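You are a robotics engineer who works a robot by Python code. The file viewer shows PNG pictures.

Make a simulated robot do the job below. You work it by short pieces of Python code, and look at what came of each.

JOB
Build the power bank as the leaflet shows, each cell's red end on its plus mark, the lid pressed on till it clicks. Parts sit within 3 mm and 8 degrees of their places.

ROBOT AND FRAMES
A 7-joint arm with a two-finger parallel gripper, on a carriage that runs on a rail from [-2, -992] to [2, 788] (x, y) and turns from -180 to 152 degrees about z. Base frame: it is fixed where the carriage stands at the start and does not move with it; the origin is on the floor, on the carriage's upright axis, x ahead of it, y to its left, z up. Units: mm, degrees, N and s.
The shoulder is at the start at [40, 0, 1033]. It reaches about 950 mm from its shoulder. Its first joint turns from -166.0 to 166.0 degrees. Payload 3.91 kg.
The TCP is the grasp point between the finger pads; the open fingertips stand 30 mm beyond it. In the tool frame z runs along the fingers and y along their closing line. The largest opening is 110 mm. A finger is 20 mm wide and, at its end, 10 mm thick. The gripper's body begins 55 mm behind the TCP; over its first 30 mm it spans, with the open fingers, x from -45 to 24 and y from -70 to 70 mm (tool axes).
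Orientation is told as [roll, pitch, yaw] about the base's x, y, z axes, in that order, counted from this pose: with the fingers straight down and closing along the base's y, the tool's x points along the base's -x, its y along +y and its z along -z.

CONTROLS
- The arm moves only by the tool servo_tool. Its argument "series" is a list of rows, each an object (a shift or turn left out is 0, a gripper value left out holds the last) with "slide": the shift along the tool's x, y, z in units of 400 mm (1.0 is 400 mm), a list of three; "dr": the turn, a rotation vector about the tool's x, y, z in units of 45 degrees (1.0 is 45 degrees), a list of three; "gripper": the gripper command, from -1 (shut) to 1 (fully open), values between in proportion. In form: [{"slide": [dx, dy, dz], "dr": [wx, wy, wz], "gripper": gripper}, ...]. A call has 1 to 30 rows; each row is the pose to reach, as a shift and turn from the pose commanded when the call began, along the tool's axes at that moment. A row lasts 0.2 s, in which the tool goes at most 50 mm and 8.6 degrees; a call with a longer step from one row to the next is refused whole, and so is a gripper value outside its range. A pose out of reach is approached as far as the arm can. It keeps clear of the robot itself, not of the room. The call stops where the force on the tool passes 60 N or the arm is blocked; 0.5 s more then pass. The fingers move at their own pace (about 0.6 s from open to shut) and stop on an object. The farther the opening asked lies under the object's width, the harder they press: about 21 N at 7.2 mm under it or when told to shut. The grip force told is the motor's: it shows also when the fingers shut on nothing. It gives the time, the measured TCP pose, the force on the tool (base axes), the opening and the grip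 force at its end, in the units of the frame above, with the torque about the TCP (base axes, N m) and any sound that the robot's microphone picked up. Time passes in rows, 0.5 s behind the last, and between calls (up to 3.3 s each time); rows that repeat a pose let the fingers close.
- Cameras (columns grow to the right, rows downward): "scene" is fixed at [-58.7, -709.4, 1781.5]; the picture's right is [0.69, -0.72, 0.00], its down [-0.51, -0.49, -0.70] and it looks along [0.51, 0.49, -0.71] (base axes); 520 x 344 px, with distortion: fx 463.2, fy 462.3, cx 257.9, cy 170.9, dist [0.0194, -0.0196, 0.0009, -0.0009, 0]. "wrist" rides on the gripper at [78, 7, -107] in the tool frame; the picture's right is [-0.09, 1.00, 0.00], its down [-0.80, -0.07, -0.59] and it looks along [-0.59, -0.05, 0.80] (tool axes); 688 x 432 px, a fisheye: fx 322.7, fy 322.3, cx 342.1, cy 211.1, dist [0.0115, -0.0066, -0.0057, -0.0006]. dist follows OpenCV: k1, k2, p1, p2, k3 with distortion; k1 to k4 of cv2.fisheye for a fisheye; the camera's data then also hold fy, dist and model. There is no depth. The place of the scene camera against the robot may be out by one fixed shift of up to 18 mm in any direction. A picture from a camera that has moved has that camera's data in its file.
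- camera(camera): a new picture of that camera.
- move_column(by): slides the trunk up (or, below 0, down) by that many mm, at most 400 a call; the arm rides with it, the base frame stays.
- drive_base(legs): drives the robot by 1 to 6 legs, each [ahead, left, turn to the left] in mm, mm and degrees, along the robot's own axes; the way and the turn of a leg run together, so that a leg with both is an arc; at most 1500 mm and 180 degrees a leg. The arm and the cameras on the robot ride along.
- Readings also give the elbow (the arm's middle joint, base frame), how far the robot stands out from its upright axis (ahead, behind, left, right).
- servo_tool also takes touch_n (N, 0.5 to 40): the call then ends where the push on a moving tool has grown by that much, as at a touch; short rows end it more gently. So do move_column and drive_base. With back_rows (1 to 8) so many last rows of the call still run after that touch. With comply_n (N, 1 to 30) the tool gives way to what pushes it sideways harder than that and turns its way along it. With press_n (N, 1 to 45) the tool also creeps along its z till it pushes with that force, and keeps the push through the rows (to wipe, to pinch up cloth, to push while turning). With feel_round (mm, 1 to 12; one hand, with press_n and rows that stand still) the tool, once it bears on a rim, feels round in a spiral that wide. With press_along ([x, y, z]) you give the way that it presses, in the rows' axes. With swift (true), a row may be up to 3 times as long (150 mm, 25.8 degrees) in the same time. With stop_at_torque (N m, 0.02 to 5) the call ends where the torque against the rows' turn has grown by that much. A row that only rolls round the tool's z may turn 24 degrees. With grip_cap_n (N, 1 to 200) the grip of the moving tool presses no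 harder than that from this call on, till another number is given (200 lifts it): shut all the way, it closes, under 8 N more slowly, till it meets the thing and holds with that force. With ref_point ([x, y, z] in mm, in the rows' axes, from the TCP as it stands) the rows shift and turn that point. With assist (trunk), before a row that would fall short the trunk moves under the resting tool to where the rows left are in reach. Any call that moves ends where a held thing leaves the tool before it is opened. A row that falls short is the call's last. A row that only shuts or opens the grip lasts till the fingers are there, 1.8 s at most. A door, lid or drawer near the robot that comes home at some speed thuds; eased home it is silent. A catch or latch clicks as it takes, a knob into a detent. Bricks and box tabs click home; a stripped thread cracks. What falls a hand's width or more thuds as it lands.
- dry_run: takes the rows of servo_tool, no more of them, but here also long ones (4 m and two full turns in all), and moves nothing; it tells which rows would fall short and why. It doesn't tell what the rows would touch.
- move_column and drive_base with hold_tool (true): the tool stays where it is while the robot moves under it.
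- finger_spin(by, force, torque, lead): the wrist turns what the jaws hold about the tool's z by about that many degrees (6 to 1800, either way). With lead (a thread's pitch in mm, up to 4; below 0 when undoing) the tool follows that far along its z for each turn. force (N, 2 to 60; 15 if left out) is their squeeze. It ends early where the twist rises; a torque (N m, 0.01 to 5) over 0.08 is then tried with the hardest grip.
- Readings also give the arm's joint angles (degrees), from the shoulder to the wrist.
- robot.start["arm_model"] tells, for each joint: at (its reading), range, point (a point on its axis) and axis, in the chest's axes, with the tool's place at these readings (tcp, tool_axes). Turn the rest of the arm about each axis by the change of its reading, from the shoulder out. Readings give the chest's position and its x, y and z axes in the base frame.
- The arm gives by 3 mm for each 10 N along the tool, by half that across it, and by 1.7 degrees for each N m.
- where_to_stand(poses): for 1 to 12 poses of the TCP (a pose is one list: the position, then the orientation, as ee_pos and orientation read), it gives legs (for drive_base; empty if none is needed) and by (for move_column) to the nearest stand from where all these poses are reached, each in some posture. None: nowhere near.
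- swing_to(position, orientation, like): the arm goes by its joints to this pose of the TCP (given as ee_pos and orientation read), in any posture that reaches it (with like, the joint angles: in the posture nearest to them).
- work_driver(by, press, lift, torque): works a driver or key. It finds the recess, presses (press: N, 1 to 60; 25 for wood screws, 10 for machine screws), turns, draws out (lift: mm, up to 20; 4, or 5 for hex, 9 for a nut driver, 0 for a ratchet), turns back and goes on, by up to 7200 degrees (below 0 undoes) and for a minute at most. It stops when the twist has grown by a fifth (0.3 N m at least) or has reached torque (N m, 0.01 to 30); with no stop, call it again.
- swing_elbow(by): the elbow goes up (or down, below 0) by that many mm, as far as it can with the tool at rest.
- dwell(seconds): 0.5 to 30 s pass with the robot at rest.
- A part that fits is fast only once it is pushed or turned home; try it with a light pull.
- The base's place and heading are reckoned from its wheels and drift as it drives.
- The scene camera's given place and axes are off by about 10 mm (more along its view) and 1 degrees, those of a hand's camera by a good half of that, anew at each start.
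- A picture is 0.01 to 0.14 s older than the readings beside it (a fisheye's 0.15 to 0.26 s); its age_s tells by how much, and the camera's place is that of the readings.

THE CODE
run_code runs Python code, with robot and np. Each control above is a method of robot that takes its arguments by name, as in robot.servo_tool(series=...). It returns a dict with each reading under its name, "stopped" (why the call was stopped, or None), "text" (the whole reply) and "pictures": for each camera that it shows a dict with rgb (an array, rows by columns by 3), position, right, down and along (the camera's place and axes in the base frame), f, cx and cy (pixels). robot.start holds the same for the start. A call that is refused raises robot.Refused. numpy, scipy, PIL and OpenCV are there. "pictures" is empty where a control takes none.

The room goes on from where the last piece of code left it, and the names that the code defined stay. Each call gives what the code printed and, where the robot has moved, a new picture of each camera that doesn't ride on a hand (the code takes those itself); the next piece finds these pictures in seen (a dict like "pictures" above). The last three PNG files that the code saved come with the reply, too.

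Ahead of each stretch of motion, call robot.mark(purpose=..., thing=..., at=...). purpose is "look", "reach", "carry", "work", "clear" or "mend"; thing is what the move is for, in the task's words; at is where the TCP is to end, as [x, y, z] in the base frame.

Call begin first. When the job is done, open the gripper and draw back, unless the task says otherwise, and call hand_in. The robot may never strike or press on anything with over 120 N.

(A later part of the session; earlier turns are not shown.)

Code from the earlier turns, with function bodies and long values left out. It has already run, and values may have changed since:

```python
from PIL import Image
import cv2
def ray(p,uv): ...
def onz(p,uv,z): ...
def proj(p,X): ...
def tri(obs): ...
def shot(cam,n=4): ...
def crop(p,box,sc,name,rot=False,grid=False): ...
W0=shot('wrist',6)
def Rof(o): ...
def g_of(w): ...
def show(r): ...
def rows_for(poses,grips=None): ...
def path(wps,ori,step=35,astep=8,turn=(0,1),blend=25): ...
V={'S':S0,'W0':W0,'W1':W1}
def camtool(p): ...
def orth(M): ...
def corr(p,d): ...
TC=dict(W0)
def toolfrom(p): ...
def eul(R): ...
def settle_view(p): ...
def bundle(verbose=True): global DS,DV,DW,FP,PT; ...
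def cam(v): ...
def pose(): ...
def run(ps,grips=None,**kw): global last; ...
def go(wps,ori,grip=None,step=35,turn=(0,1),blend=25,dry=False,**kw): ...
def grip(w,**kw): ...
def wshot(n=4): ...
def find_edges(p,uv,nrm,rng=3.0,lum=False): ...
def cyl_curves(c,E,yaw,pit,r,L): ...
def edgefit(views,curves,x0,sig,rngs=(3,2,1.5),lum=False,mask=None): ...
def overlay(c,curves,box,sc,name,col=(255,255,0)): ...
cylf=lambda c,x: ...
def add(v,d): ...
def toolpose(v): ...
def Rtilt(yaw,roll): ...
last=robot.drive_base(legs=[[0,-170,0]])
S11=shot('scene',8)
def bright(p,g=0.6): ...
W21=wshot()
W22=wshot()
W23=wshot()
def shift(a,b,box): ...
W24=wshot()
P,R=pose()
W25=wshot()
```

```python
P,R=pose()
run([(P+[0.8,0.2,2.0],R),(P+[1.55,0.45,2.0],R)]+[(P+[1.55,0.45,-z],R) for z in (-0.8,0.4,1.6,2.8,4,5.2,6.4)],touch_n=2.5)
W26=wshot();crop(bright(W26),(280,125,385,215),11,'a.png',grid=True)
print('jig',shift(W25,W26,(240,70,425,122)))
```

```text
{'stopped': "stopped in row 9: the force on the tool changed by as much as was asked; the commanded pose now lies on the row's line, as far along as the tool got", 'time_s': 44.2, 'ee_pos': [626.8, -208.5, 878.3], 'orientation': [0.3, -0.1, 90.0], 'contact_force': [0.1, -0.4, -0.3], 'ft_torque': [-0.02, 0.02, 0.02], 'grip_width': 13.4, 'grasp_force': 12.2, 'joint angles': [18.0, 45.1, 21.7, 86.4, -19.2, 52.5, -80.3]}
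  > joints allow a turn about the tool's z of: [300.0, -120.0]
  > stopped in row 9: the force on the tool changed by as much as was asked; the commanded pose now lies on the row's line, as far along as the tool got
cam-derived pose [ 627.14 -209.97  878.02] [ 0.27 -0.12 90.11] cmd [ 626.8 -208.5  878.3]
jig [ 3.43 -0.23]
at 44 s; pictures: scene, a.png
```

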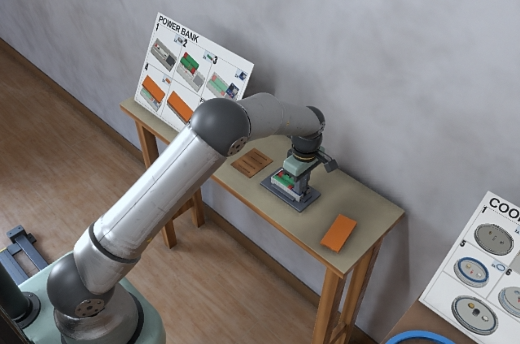

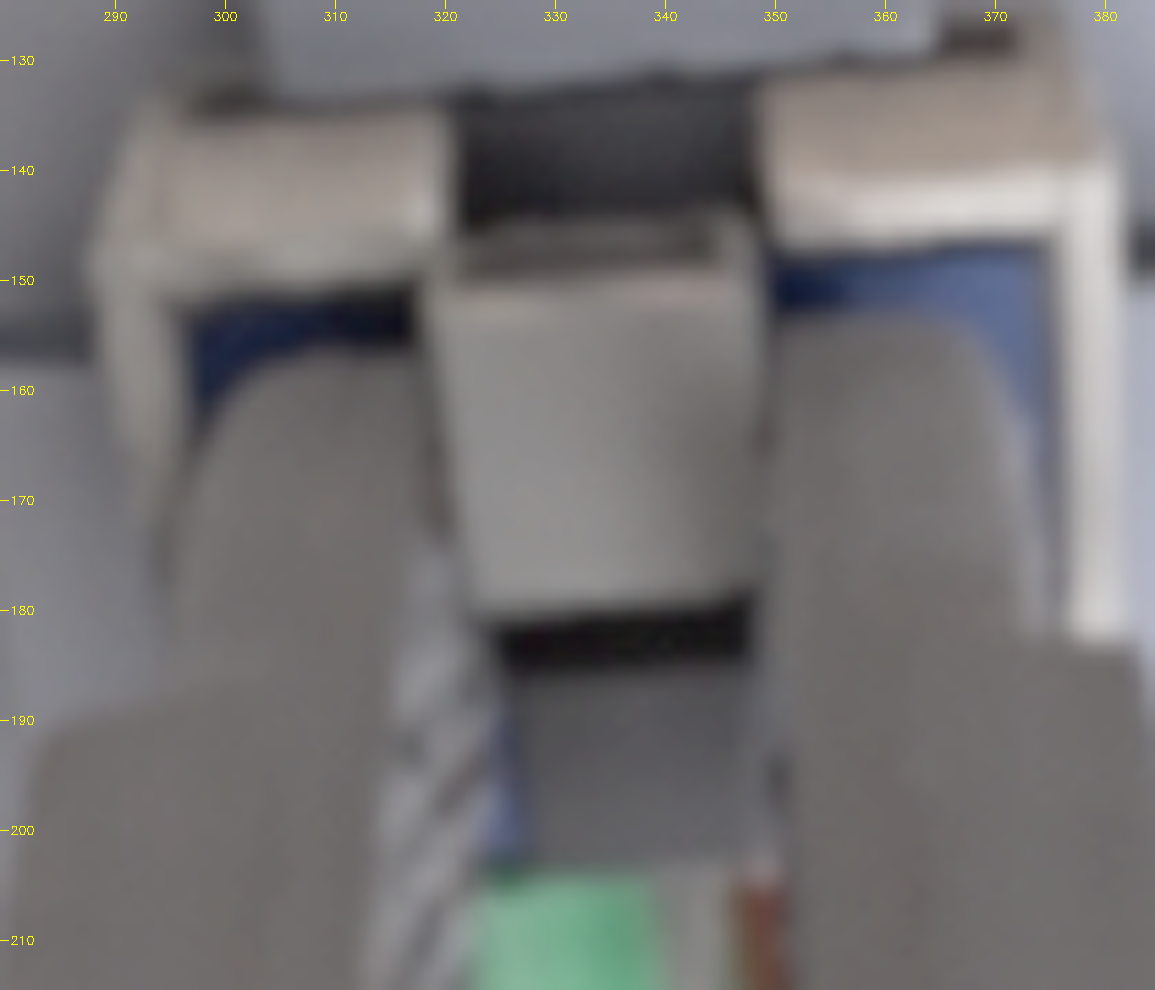

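```python
P,R=pose()
d=np.array([-0.25,-0.8,0])
run([(P+d+[0,0,1.5],R)]+[(P+d+[0,0,-z],R) for z in np.arange(-0.3,12.1,1.3)],touch_n=3)
W27=wshot();crop(bright(W27),(280,125,385,215),11,'a.png',grid=True)
```

```text
{'stopped': None, 'time_s': 46.6, 'ee_pos': [626.2, -209.7, 868.9], 'orientation': [0.2, 0.0, 90.0], 'contact_force': [0.0, -1.0, 1.4], 'ft_torque': [-0.03, -0.01, 0.01], 'grip_width': 13.4, 'grasp_force': 12.3, 'joint angles': [18.0, 45.8, 21.4, 86.8, -19.5, 51.3, -80.1]}
  > joints allow a turn about the tool's z of: [300.0, -120.0]
cam-derived pose [ 625.88 -208.73  869.79] [ 0.24 -0.09 90.06] cmd [ 626.55 -209.3   866.9 ]
at 47 s; pictures: scene, a.png
```

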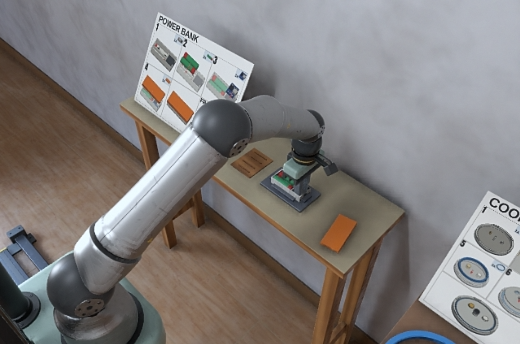

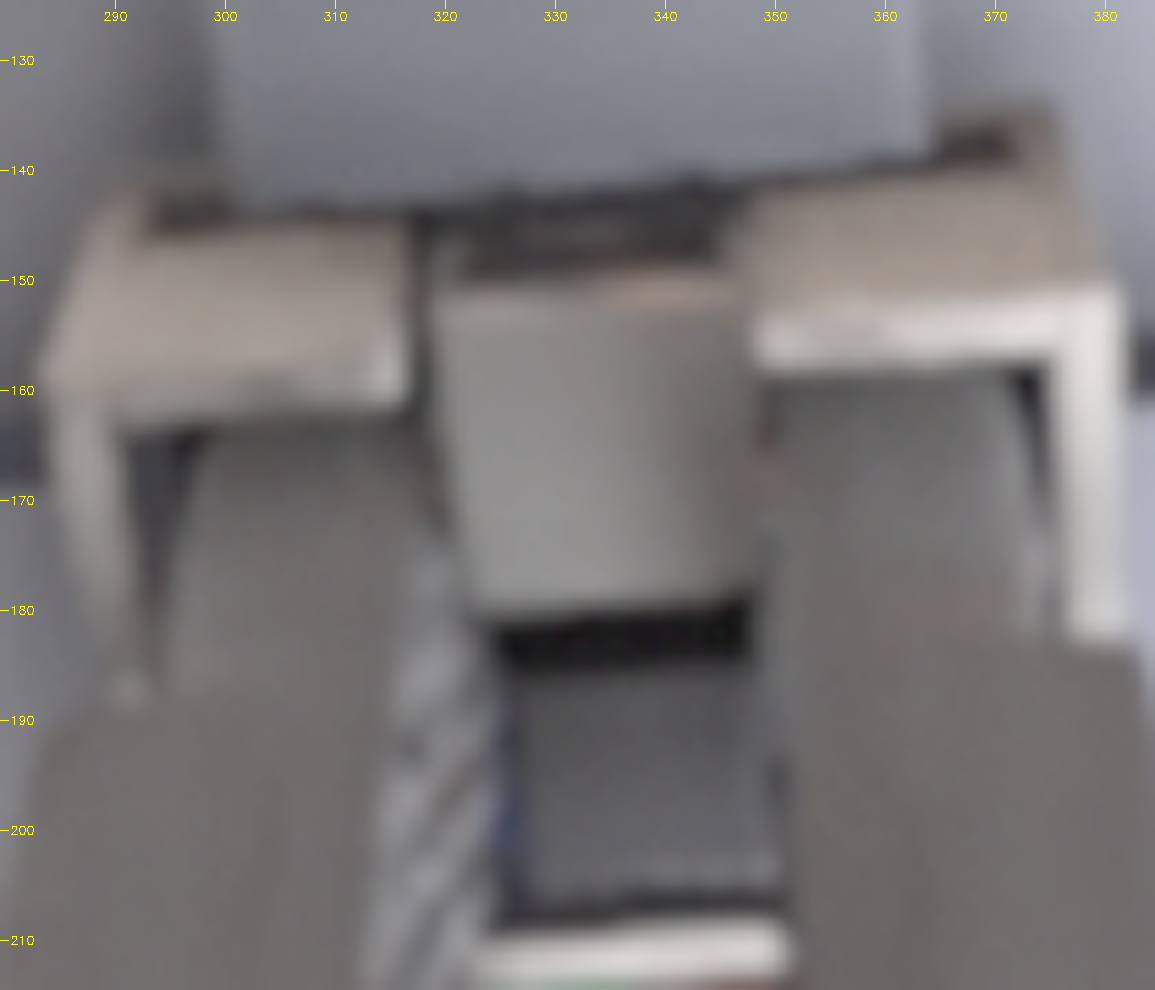

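```python
S27=shot('scene',12)
crop(S27,(312,208,362,258),20,'a.png',grid=True);crop(W0,(122,125,177,170),20,'b.png',grid=True);crop(W0,(540,120,670,195),10,'c.png',rot=True)
```

```text
at 47 s; pictures: a.png, b.png, c.png
```

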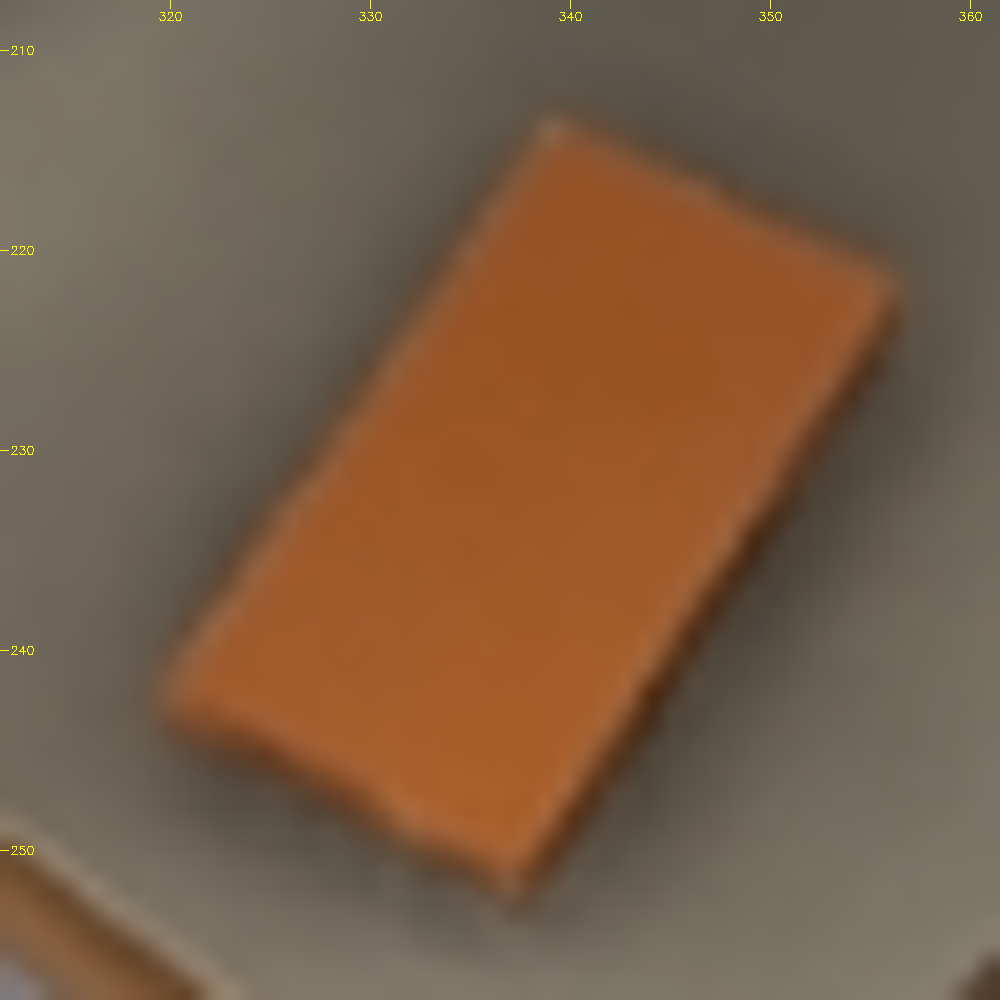

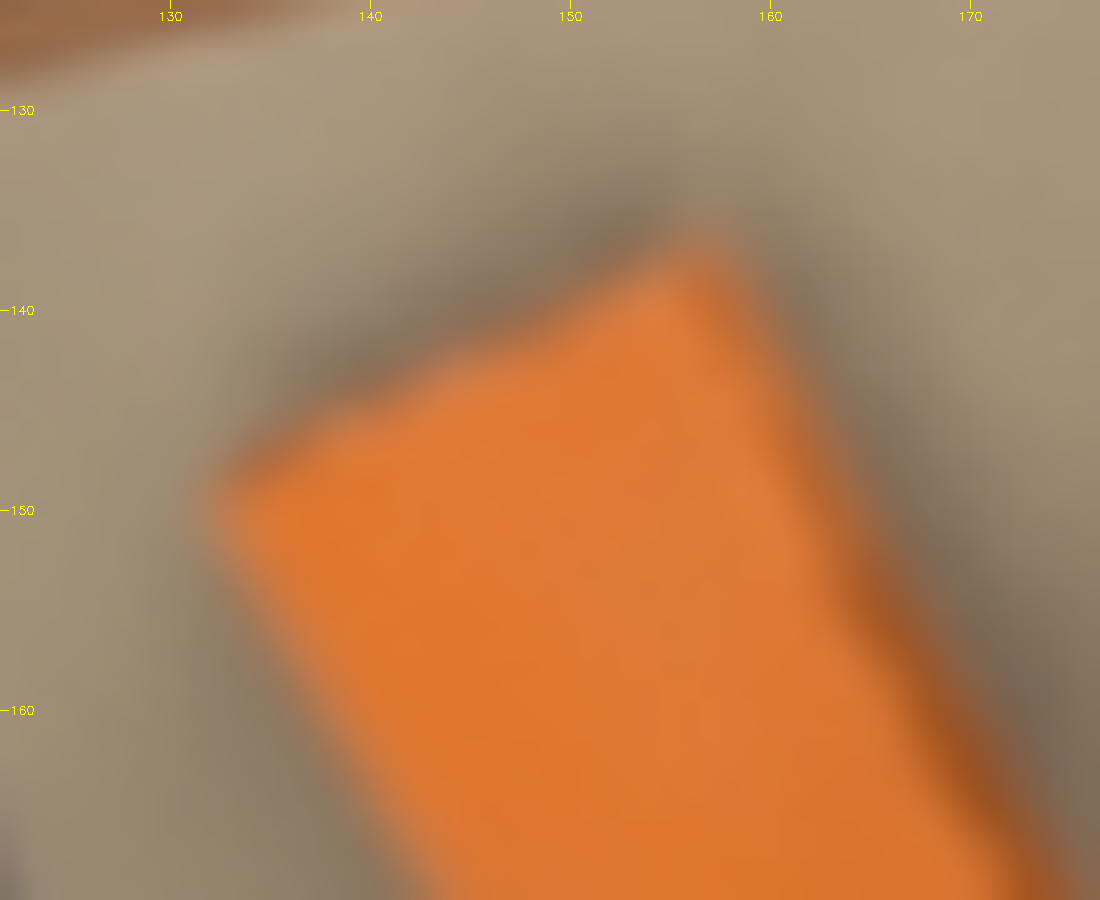

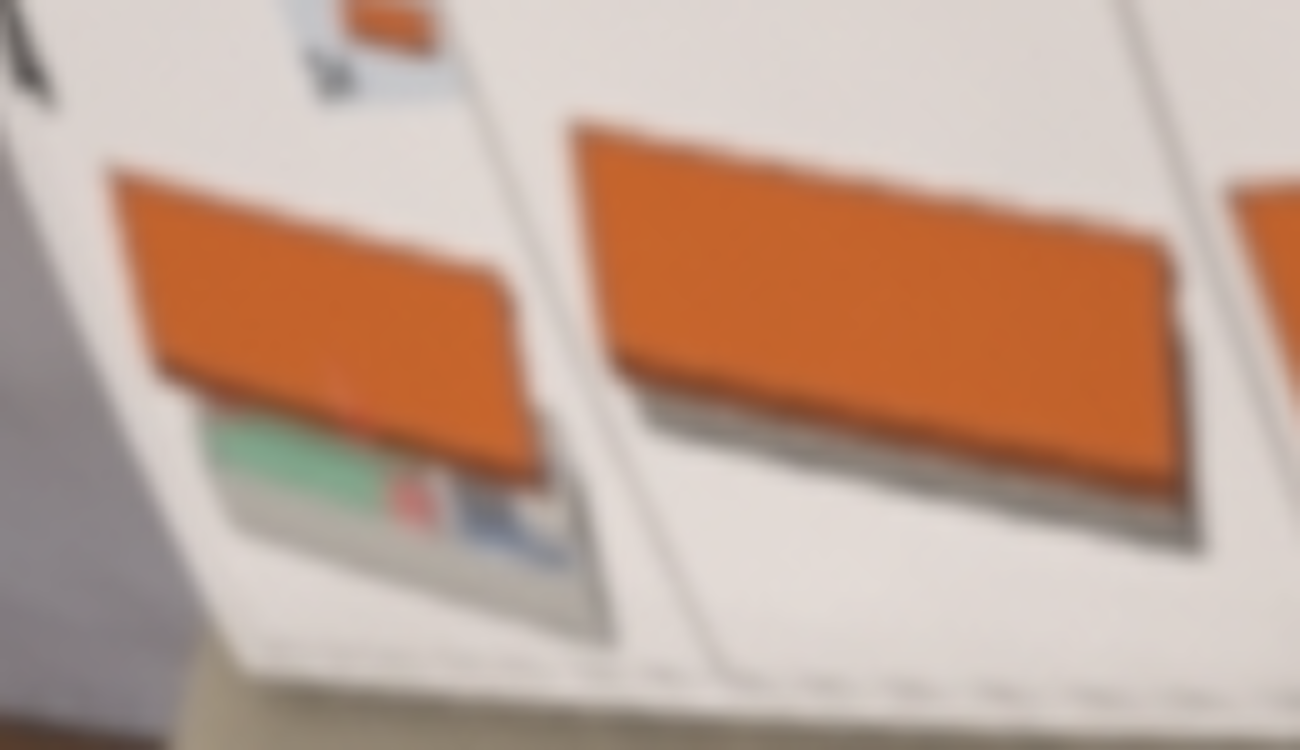

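```python
def seg(a,b,n=20): return np.array(a)+np.linspace(0,1,n)[:,None]*(np.array(b)-np.array(a))
L=[PT[n] for n in('l_a','l_b','l_c','l_d')];print(L)
cv=[seg(L[i]-[0,0,dz],L[(i+1)%4]-[0,0,dz]) for i in range(4) for dz in(0,9.3)]
def side(c,box,sc,name):
    overlay(c,cv,box,sc,'t1.png');crop(c,box,sc,'t2.png')
    Image.fromarray(np.hstack([np.array(Image.open('t1.png')),np.array(Image.open('t2.png'))])).save(name)
    import os;os.remove('t1.png');os.remove('t2.png')
side(bright(cam('W11')),(235,88,275,175),12,'a.png');side(corr(S11,DS),(312,230,347,260),20,'b.png');side(cam('W0'),(125,128,165,160),18,'c.png')
```

```text
[array([ 540.19, -348.08,  829.51]), array([ 549.81, -397.07,  829.52]), array([ 657.41, -376.22,  829.55]), array([ 647.49, -327.34,  829.55])]
at 47 s; pictures: a.png, b.png, c.png
```

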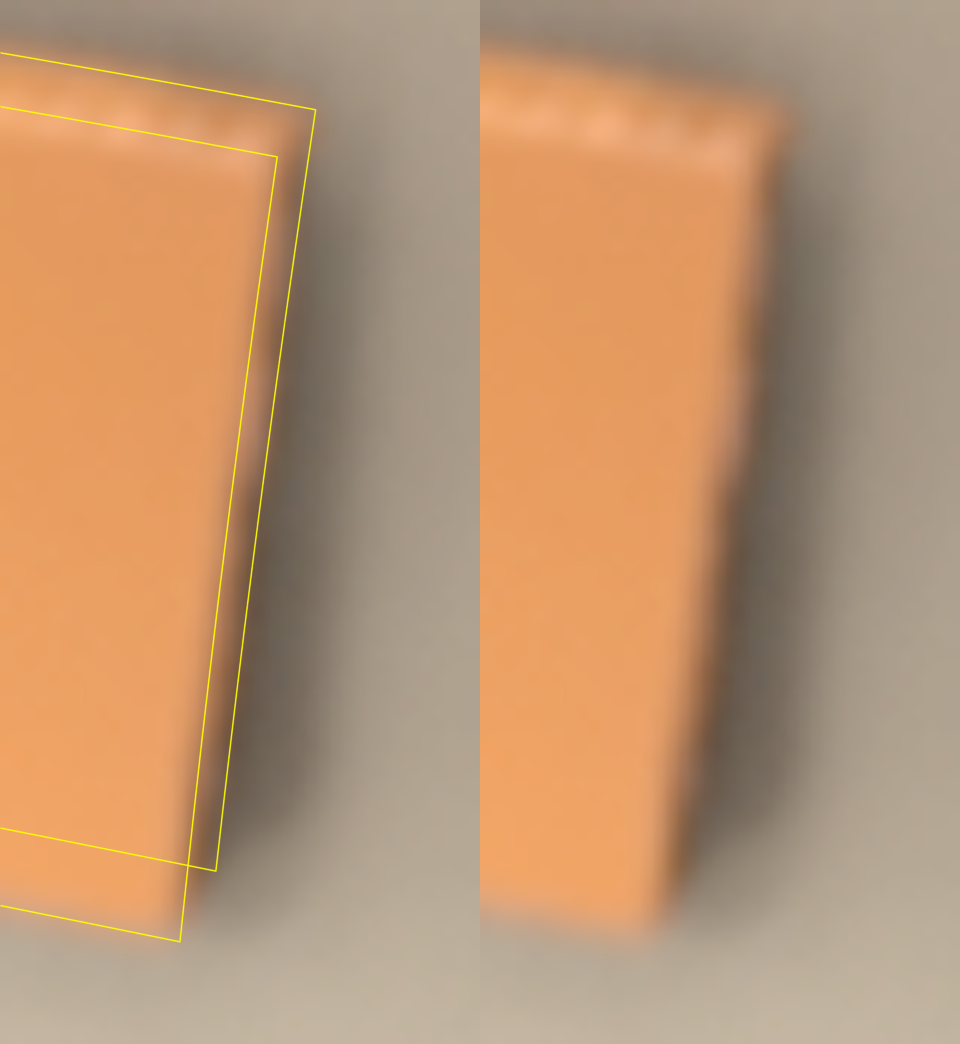

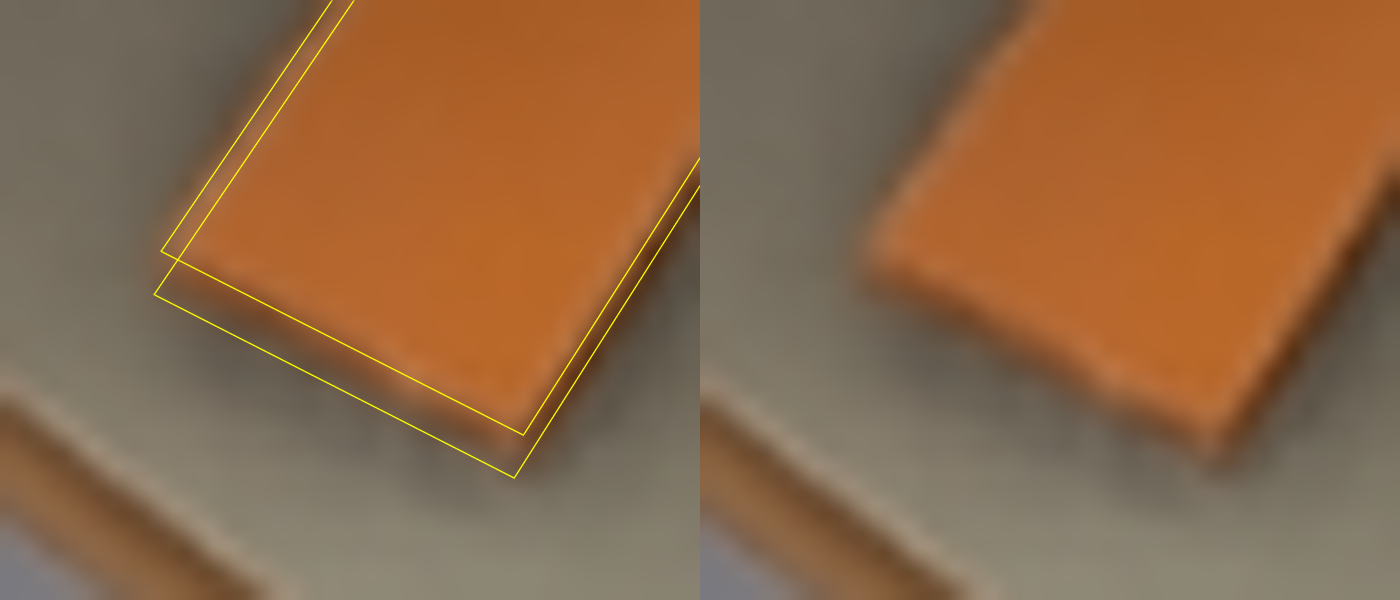

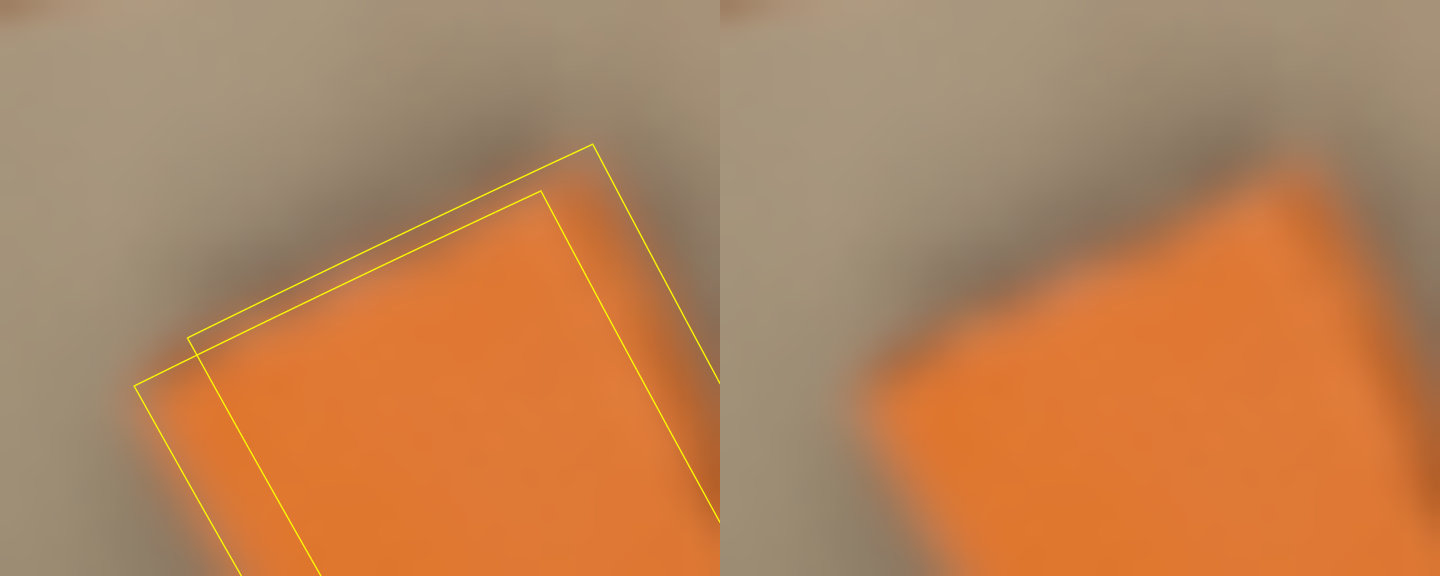

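```python
robot.mark(purpose='clear',thing='board',at=[626,-209,900])
P,R=pose()
run([(P+[0,0,0.8],R),(P+[0,0,0.8],R)],[17.3,17.3])
if last['grasp_force']<2 and last['grip_width']>15:
    go([P+[0,0,30]],(-0.2,0,90),step=12)
    W28=wshot();crop(bright(W28),(270,100,400,260),6,'a.png',grid=True)
```

```text
{'stopped': None, 'time_s': 47.4, 'ee_pos': [626.2, -209.5, 868.4], 'orientation': [0.3, 0.1, 89.6], 'contact_force': [-0.4, 0.6, -0.6], 'ft_torque': [0.01, 0.0, 0.04], 'grip_width': 17.2, 'grasp_force': 0.0, 'joint angles': [17.8, 45.8, 21.2, 86.8, -19.4, 51.3, -79.7]}
  > joints allow a turn about the tool's z of: [300.0, -120.0]
{'stopped': None, 'time_s': 48.5, 'ee_pos': [626.6, -211.0, 897.8], 'orientation': [-0.5, 0.0, 89.6], 'contact_force': [-0.3, 0.0, -0.5], 'ft_torque': [0.0, -0.01, -0.06], 'grip_width': 17.2, 'grasp_force': 0.0, 'joint angles': [18.5, 43.1, 22.0, 86.7, -18.6, 53.4, -80.3]}
  > joints allow a turn about the tool's z of: [300.0, -120.0]
cam-derived pose [ 625.9  -211.48  899.35] [-0.54 -0.05 89.49] cmd [ 626.55 -209.3   896.9 ]
at 48 s; pictures: scene, a.png
```

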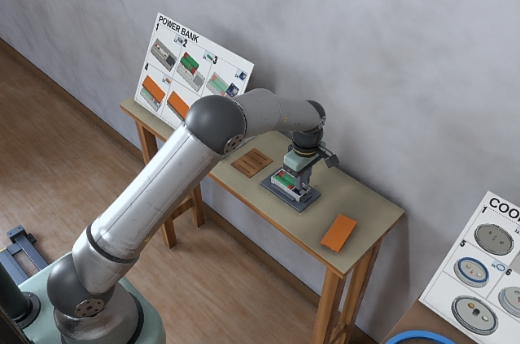

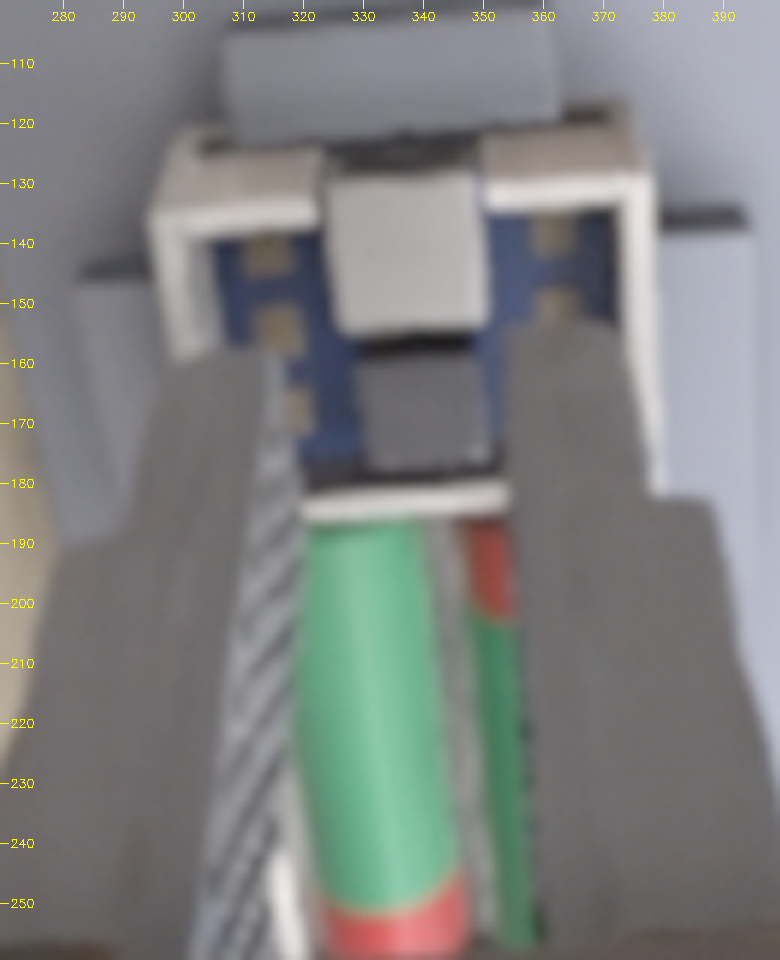

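```python
robot.mark(purpose='reach',thing='lid',at=[599,-362,853])
go([(599,-362.2,905),(599,-362.2,880)],(0,0,11.1),grip=72,step=30,turn=(0,.85),blend=20)
W29=wshot();crop(W29,(0,0,688,432),2,'a.png');crop(W29,(270,35,400,100),10,'b.png',grid=True);crop(W29,(270,170,410,250),9,'c.png',grid=True)
S29=shot('scene',8)
```

```text
{'stopped': None, 'time_s': 51.2, 'ee_pos': [598.5, -361.2, 881.5], 'orientation': [-0.1, -0.3, 10.8], 'contact_force': [0.2, 0.5, -0.1], 'ft_torque': [0.04, 0.0, -0.01], 'grip_width': 72.4, 'grasp_force': 0.0, 'joint angles': [20.8, 43.1, 3.0, 86.2, -2.6, 50.6, -27.7]}
  > joints allow a turn about the tool's z of: [240.0, -180.0]
cam-derived pose [ 599.11 -362.57  882.32] [-0.1  -0.22 10.8 ] cmd [ 599.  -362.2  880. ]
at 51 s; pictures: scene, a.png, b.png, c.png
```

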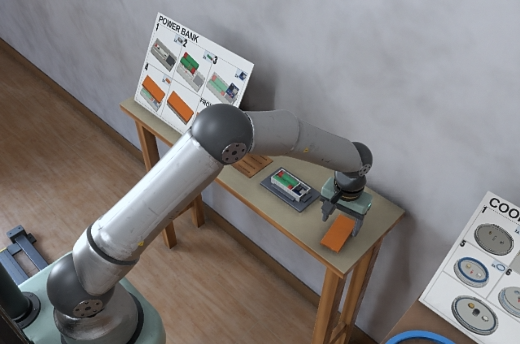

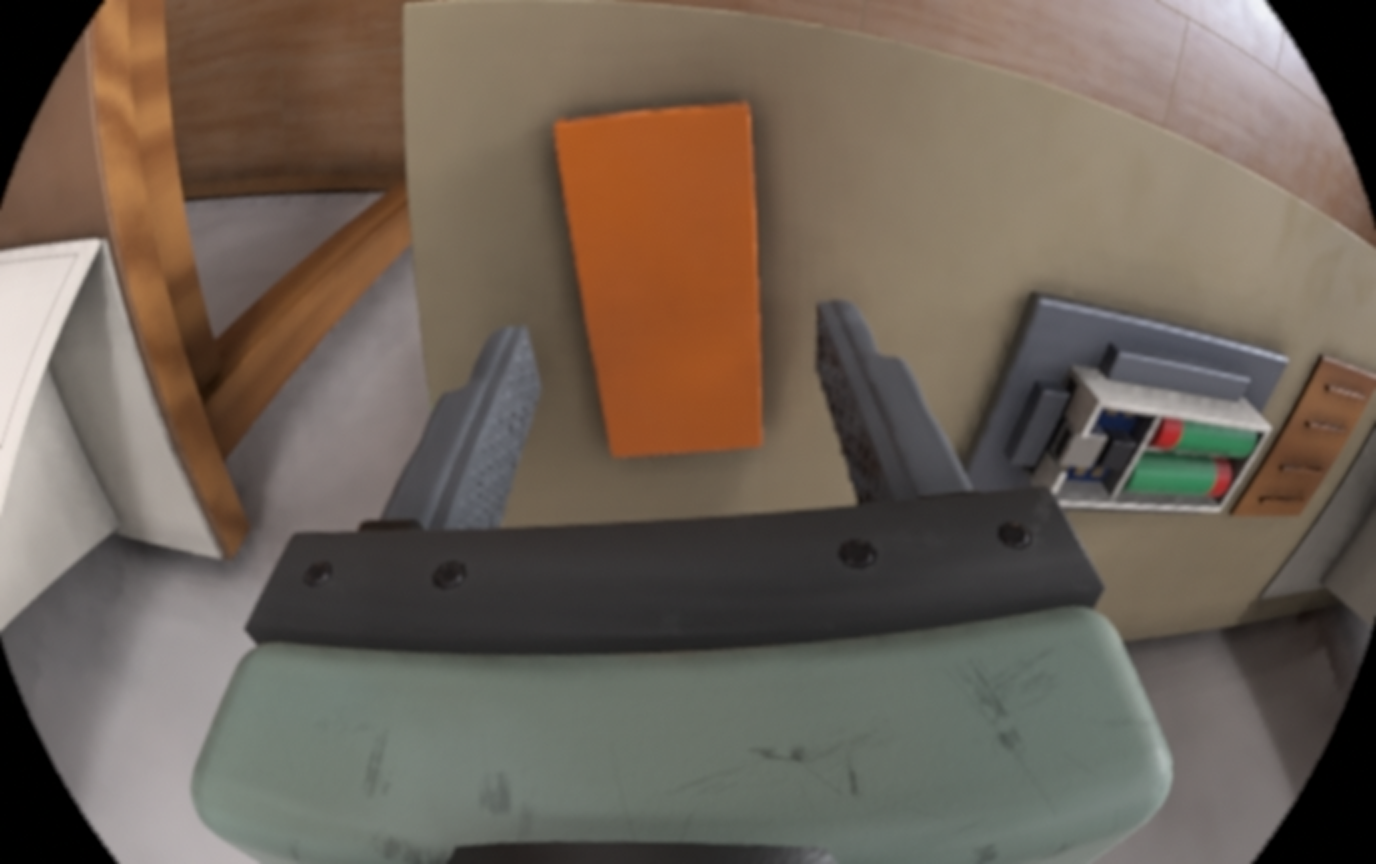

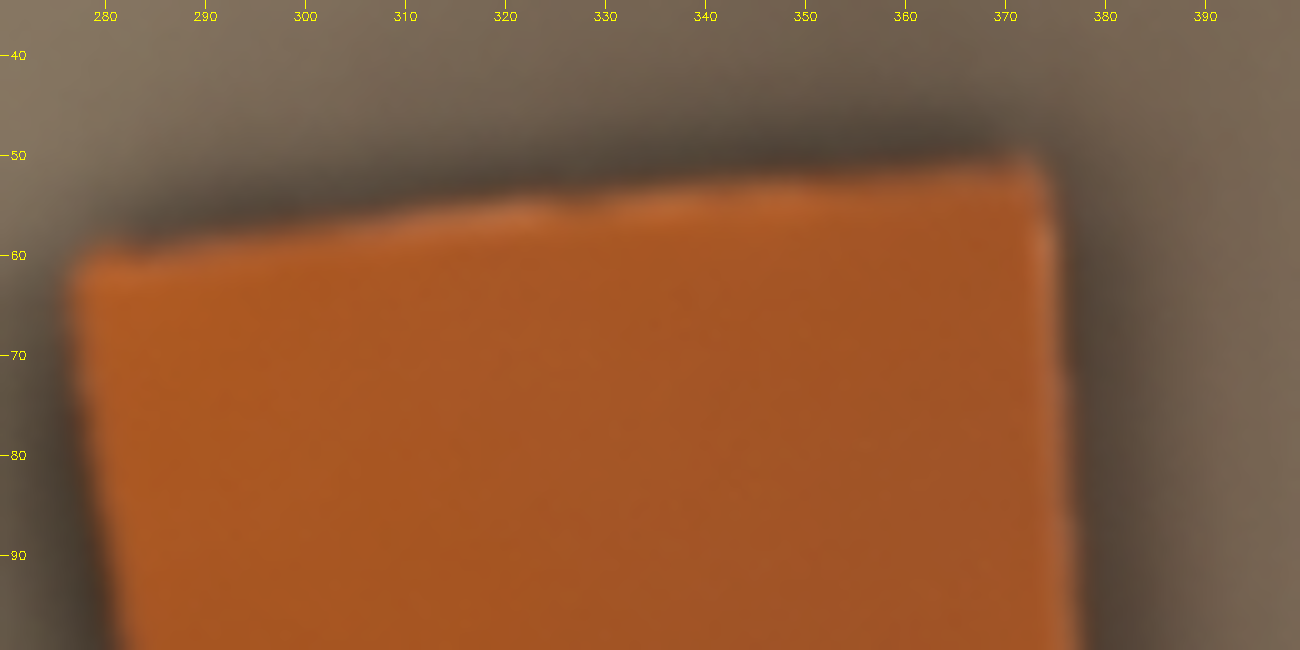

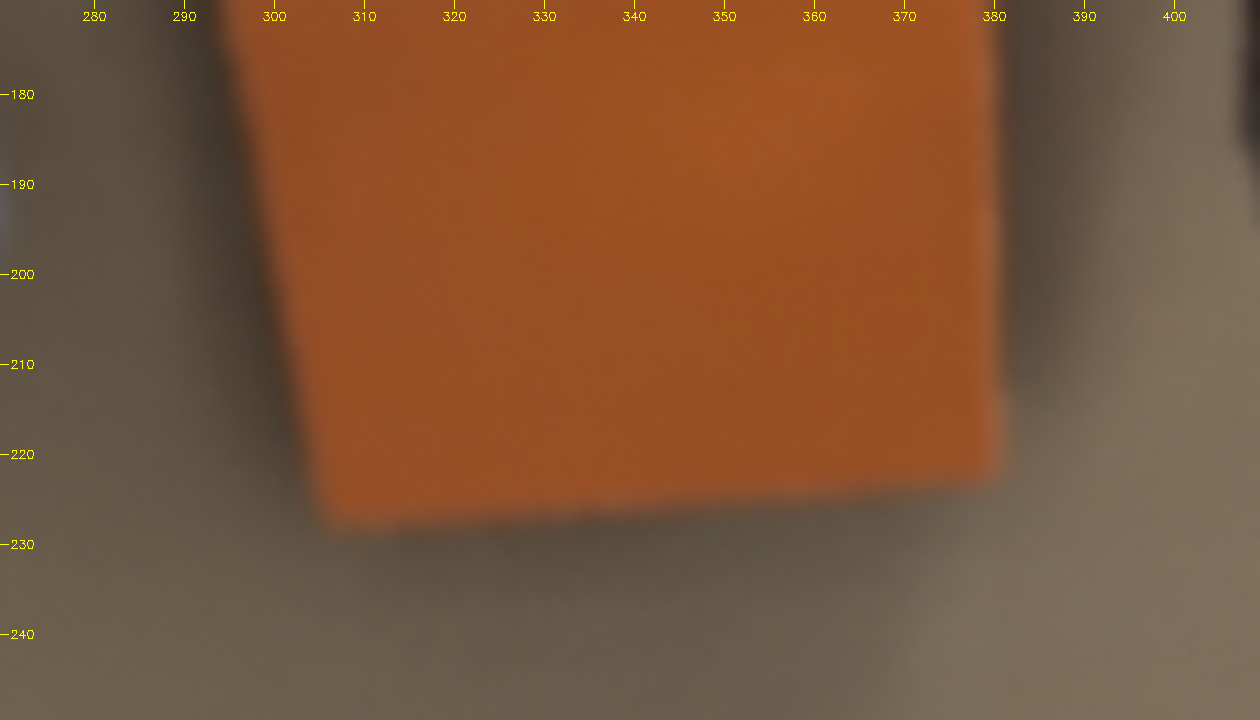

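```python
V['W29']=W29
crop(bright(W29),(480,135,660,270),7,'a.png',grid=True)
add('W29',{'l_b':(276,61.5),'l_a':(374.7,51.3),'l_c':(304.8,229.3),'l_d':(381.3,223.3)})
bundle(False)
def rect(c,x,inset=4):
    cx,cy,z,yaw,Lh,Wh=x[:6];a=np.array([np.cos(np.radians(yaw)),np.sin(np.radians(yaw)),0]);b=np.array([-a[1],a[0],0]);C=np.array([cx,cy,z])
    return [seg(C+s*Wh*b-(Lh-inset)*a,C+s*Wh*b+(Lh-inset)*a,30) for s in(1,-1)]+[seg(C+s*Lh*a-(Wh-inset)*b,C+s*Lh*a+(Wh-inset)*b,16) for s in(1,-1)]
print([PT[n] for n in('l_a','l_b','l_c','l_d')])
xl=edgefit([cam('W29')],rect,[598.7,-362.2,PT['l_a'][2],11,54.7,25],[3,3,.01,3,2,2])
P,R=toolpose('W29');print(P,eul(R),R.T@(xl[:3]-P))
```

```text
rms 0.8257064796819733 DW [ 2.11  2.37 -7.59  0.27  0.22  0.14] +- [0.26 0.33 0.55 0.1  0.09 0.09] DS [ 5.91 -8.32  0.95 -0.8  -0.27 -0.07] finger [ 9.64 30.01  0.59]
W0 [ 0.21  0.18 -0.08 -0.04  0.05 -0.08]
W1 [ 0.34 -0.52 -0.16  0.03  0.03 -0.01]
W2 [-0.06 -0.33  0.46  0.03 -0.03  0.  ]
W3 [-0.2  -0.48 -0.11  0.02  0.02 -0.06]
W6 [-0.38 -0.01  0.53 -0.02 -0.14 -0.  ]
W4 [-0.36  0.61  0.38 -0.02 -0.05  0.34]
W10 [-0.36 -0.02 -0.87  0.03 -0.01  0.02]
W11 [ 0.13 -0.04 -0.04 -0.01 -0.    0.07]
W14 [-0.33 -0.74 -0.7   0.04  0.06 -0.08]
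W17 [-0.07  0.42 -0.45  0.   -0.08  0.08]
W29 [ 0.12  0.37  0.52 -0.02  0.03 -0.03]
[array([ 539.83, -348.28,  828.99]), array([ 549.35, -397.36,  829.  ]), array([ 657.4 , -377.27,  829.  ]), array([ 647.4 , -327.67,  829.03])]
edgefit n 92 med 0.11873742042249243 [ 598.04 -362.7   828.99   10.68   54.85   25.07]
[ 599.48 -361.67  880.82] [-0.09 -0.25 10.84] [ 1.82 -0.66 51.83]
at 51 s; pictures: a.png
```

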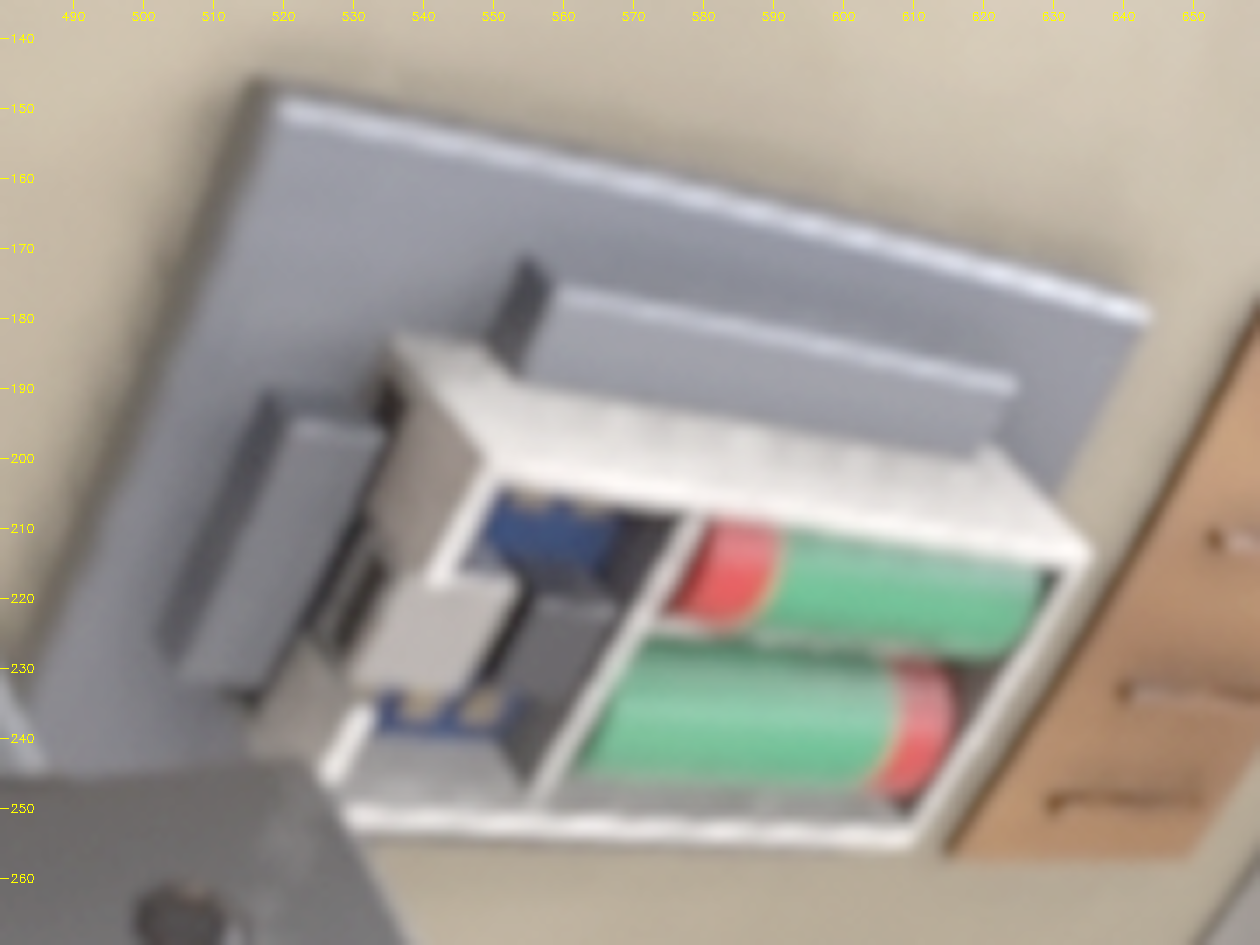

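```python
go([(597.7,-363.1,852.2)],(0,0.1,11.0),step=14)
W30=wshot();c=corr(W30,DW)
xl2=edgefit([c],rect,xl,[3,3,.01,3,2,2],rngs=(4,3,2));dl=W30['R'].T@(xl2[:3]-W30['P']);print(dl)
overlay(c,rect(c,xl2),(230,40,440,270),4,'a.png')
```

```text
{'stopped': None, 'time_s': 51.9, 'ee_pos': [597.2, -361.2, 852.5], 'orientation': [-0.1, -0.2, 10.9], 'contact_force': [-0.5, 0.7, -0.2], 'ft_torque': [0.0, 0.04, 0.01], 'grip_width': 72.4, 'grasp_force': 0.1, 'joint angles': [20.9, 45.4, 2.9, 87.2, -2.8, 47.3, -27.8]}
  > joints allow a turn about the tool's z of: [240.0, -180.0]
cam-derived pose [ 597.02 -362.66  852.34] [-0.06 -0.24 10.89] cmd [ 597.7 -363.1  852.2]
edgefit n 91 med 0.13444360450031856 [ 597.4  -362.46  828.99   10.7    55.64   24.46]
[ 0.11 -0.09 23.34]
at 52 s; pictures: scene, a.png
```

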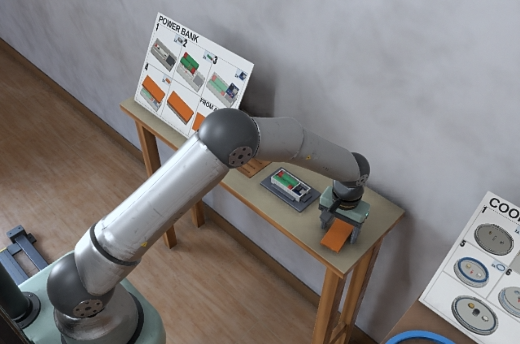

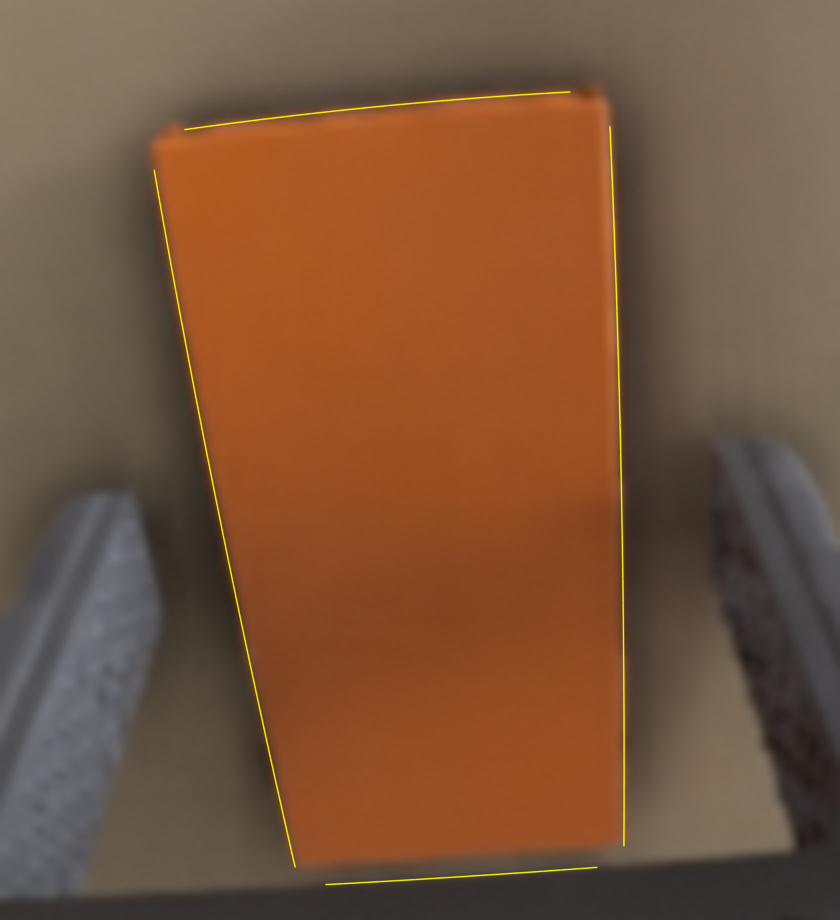

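```python
def toolcam(p):
    q=corr(TC,DW);q['rgb']=p['rgb'];return q
for z in (23,25,27):
    a=edgefit([toolcam(W29)],rect,[1.8-(z-23.3)*.45,-.6,z+28.3,0,54.85*(1+(z-23.3)/165),25],[3,3,.01,3,2,2])
    b=edgefit([toolcam(W30)],rect,[2.2-(z-23.3)*.55,0,z,0,53.6*(1+(z-23.3)/137),24.6],[3,3,.01,3,2,2],rngs=(2,1.5))
```

```text
edgefit n 92 med 0.10843554772575051 [ 2.15 -0.63 51.3   0.15 54.57 24.99]
edgefit n 92 med 0.1533582078839499 [ 2.45 -0.05 23.    0.18 53.33 24.41]
edgefit n 92 med 0.10878853664369799 [ 1.21 -0.75 53.3   0.14 55.22 25.3 ]
edgefit n 92 med 0.15633262443086446 [ 1.31 -0.19 25.    0.18 54.1  24.76]
edgefit n 92 med 0.10933122097831197 [ 0.27 -0.87 55.3   0.14 55.88 25.6 ]
edgefit n 92 med 0.16231125786381184 [ 0.17 -0.33 27.    0.18 54.88 25.12]
at 52 s; pictures: none, as the robot has not moved
```

```python
W31=wshot()
b=edgefit([toolcam(W31)],rect,[2.2,0,23,0,53.6,24.6],[3,3,.01,3,2,2],rngs=(3,2,1.5))
print(toolcam(W31)['position'])
crop(W31,(255,55,400,100),9,'a.png',grid=True);crop(W31,(255,215,430,270),8,'b.png',grid=True);crop(bright(W31),(490,160,688,290),7,'c.png',grid=True)
```

```text
cam-derived pose [ 597.02 -362.66  852.34] [-0.06 -0.24 10.89] cmd [ 597.7 -363.1  852.2]
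edgefit n 92 med 0.16309137623509773 [ 2.43 -0.05 23.    0.18 53.33 24.41]
[  80.41    9.53 -114.31]
at 52 s; pictures: a.png, b.png, c.png
```

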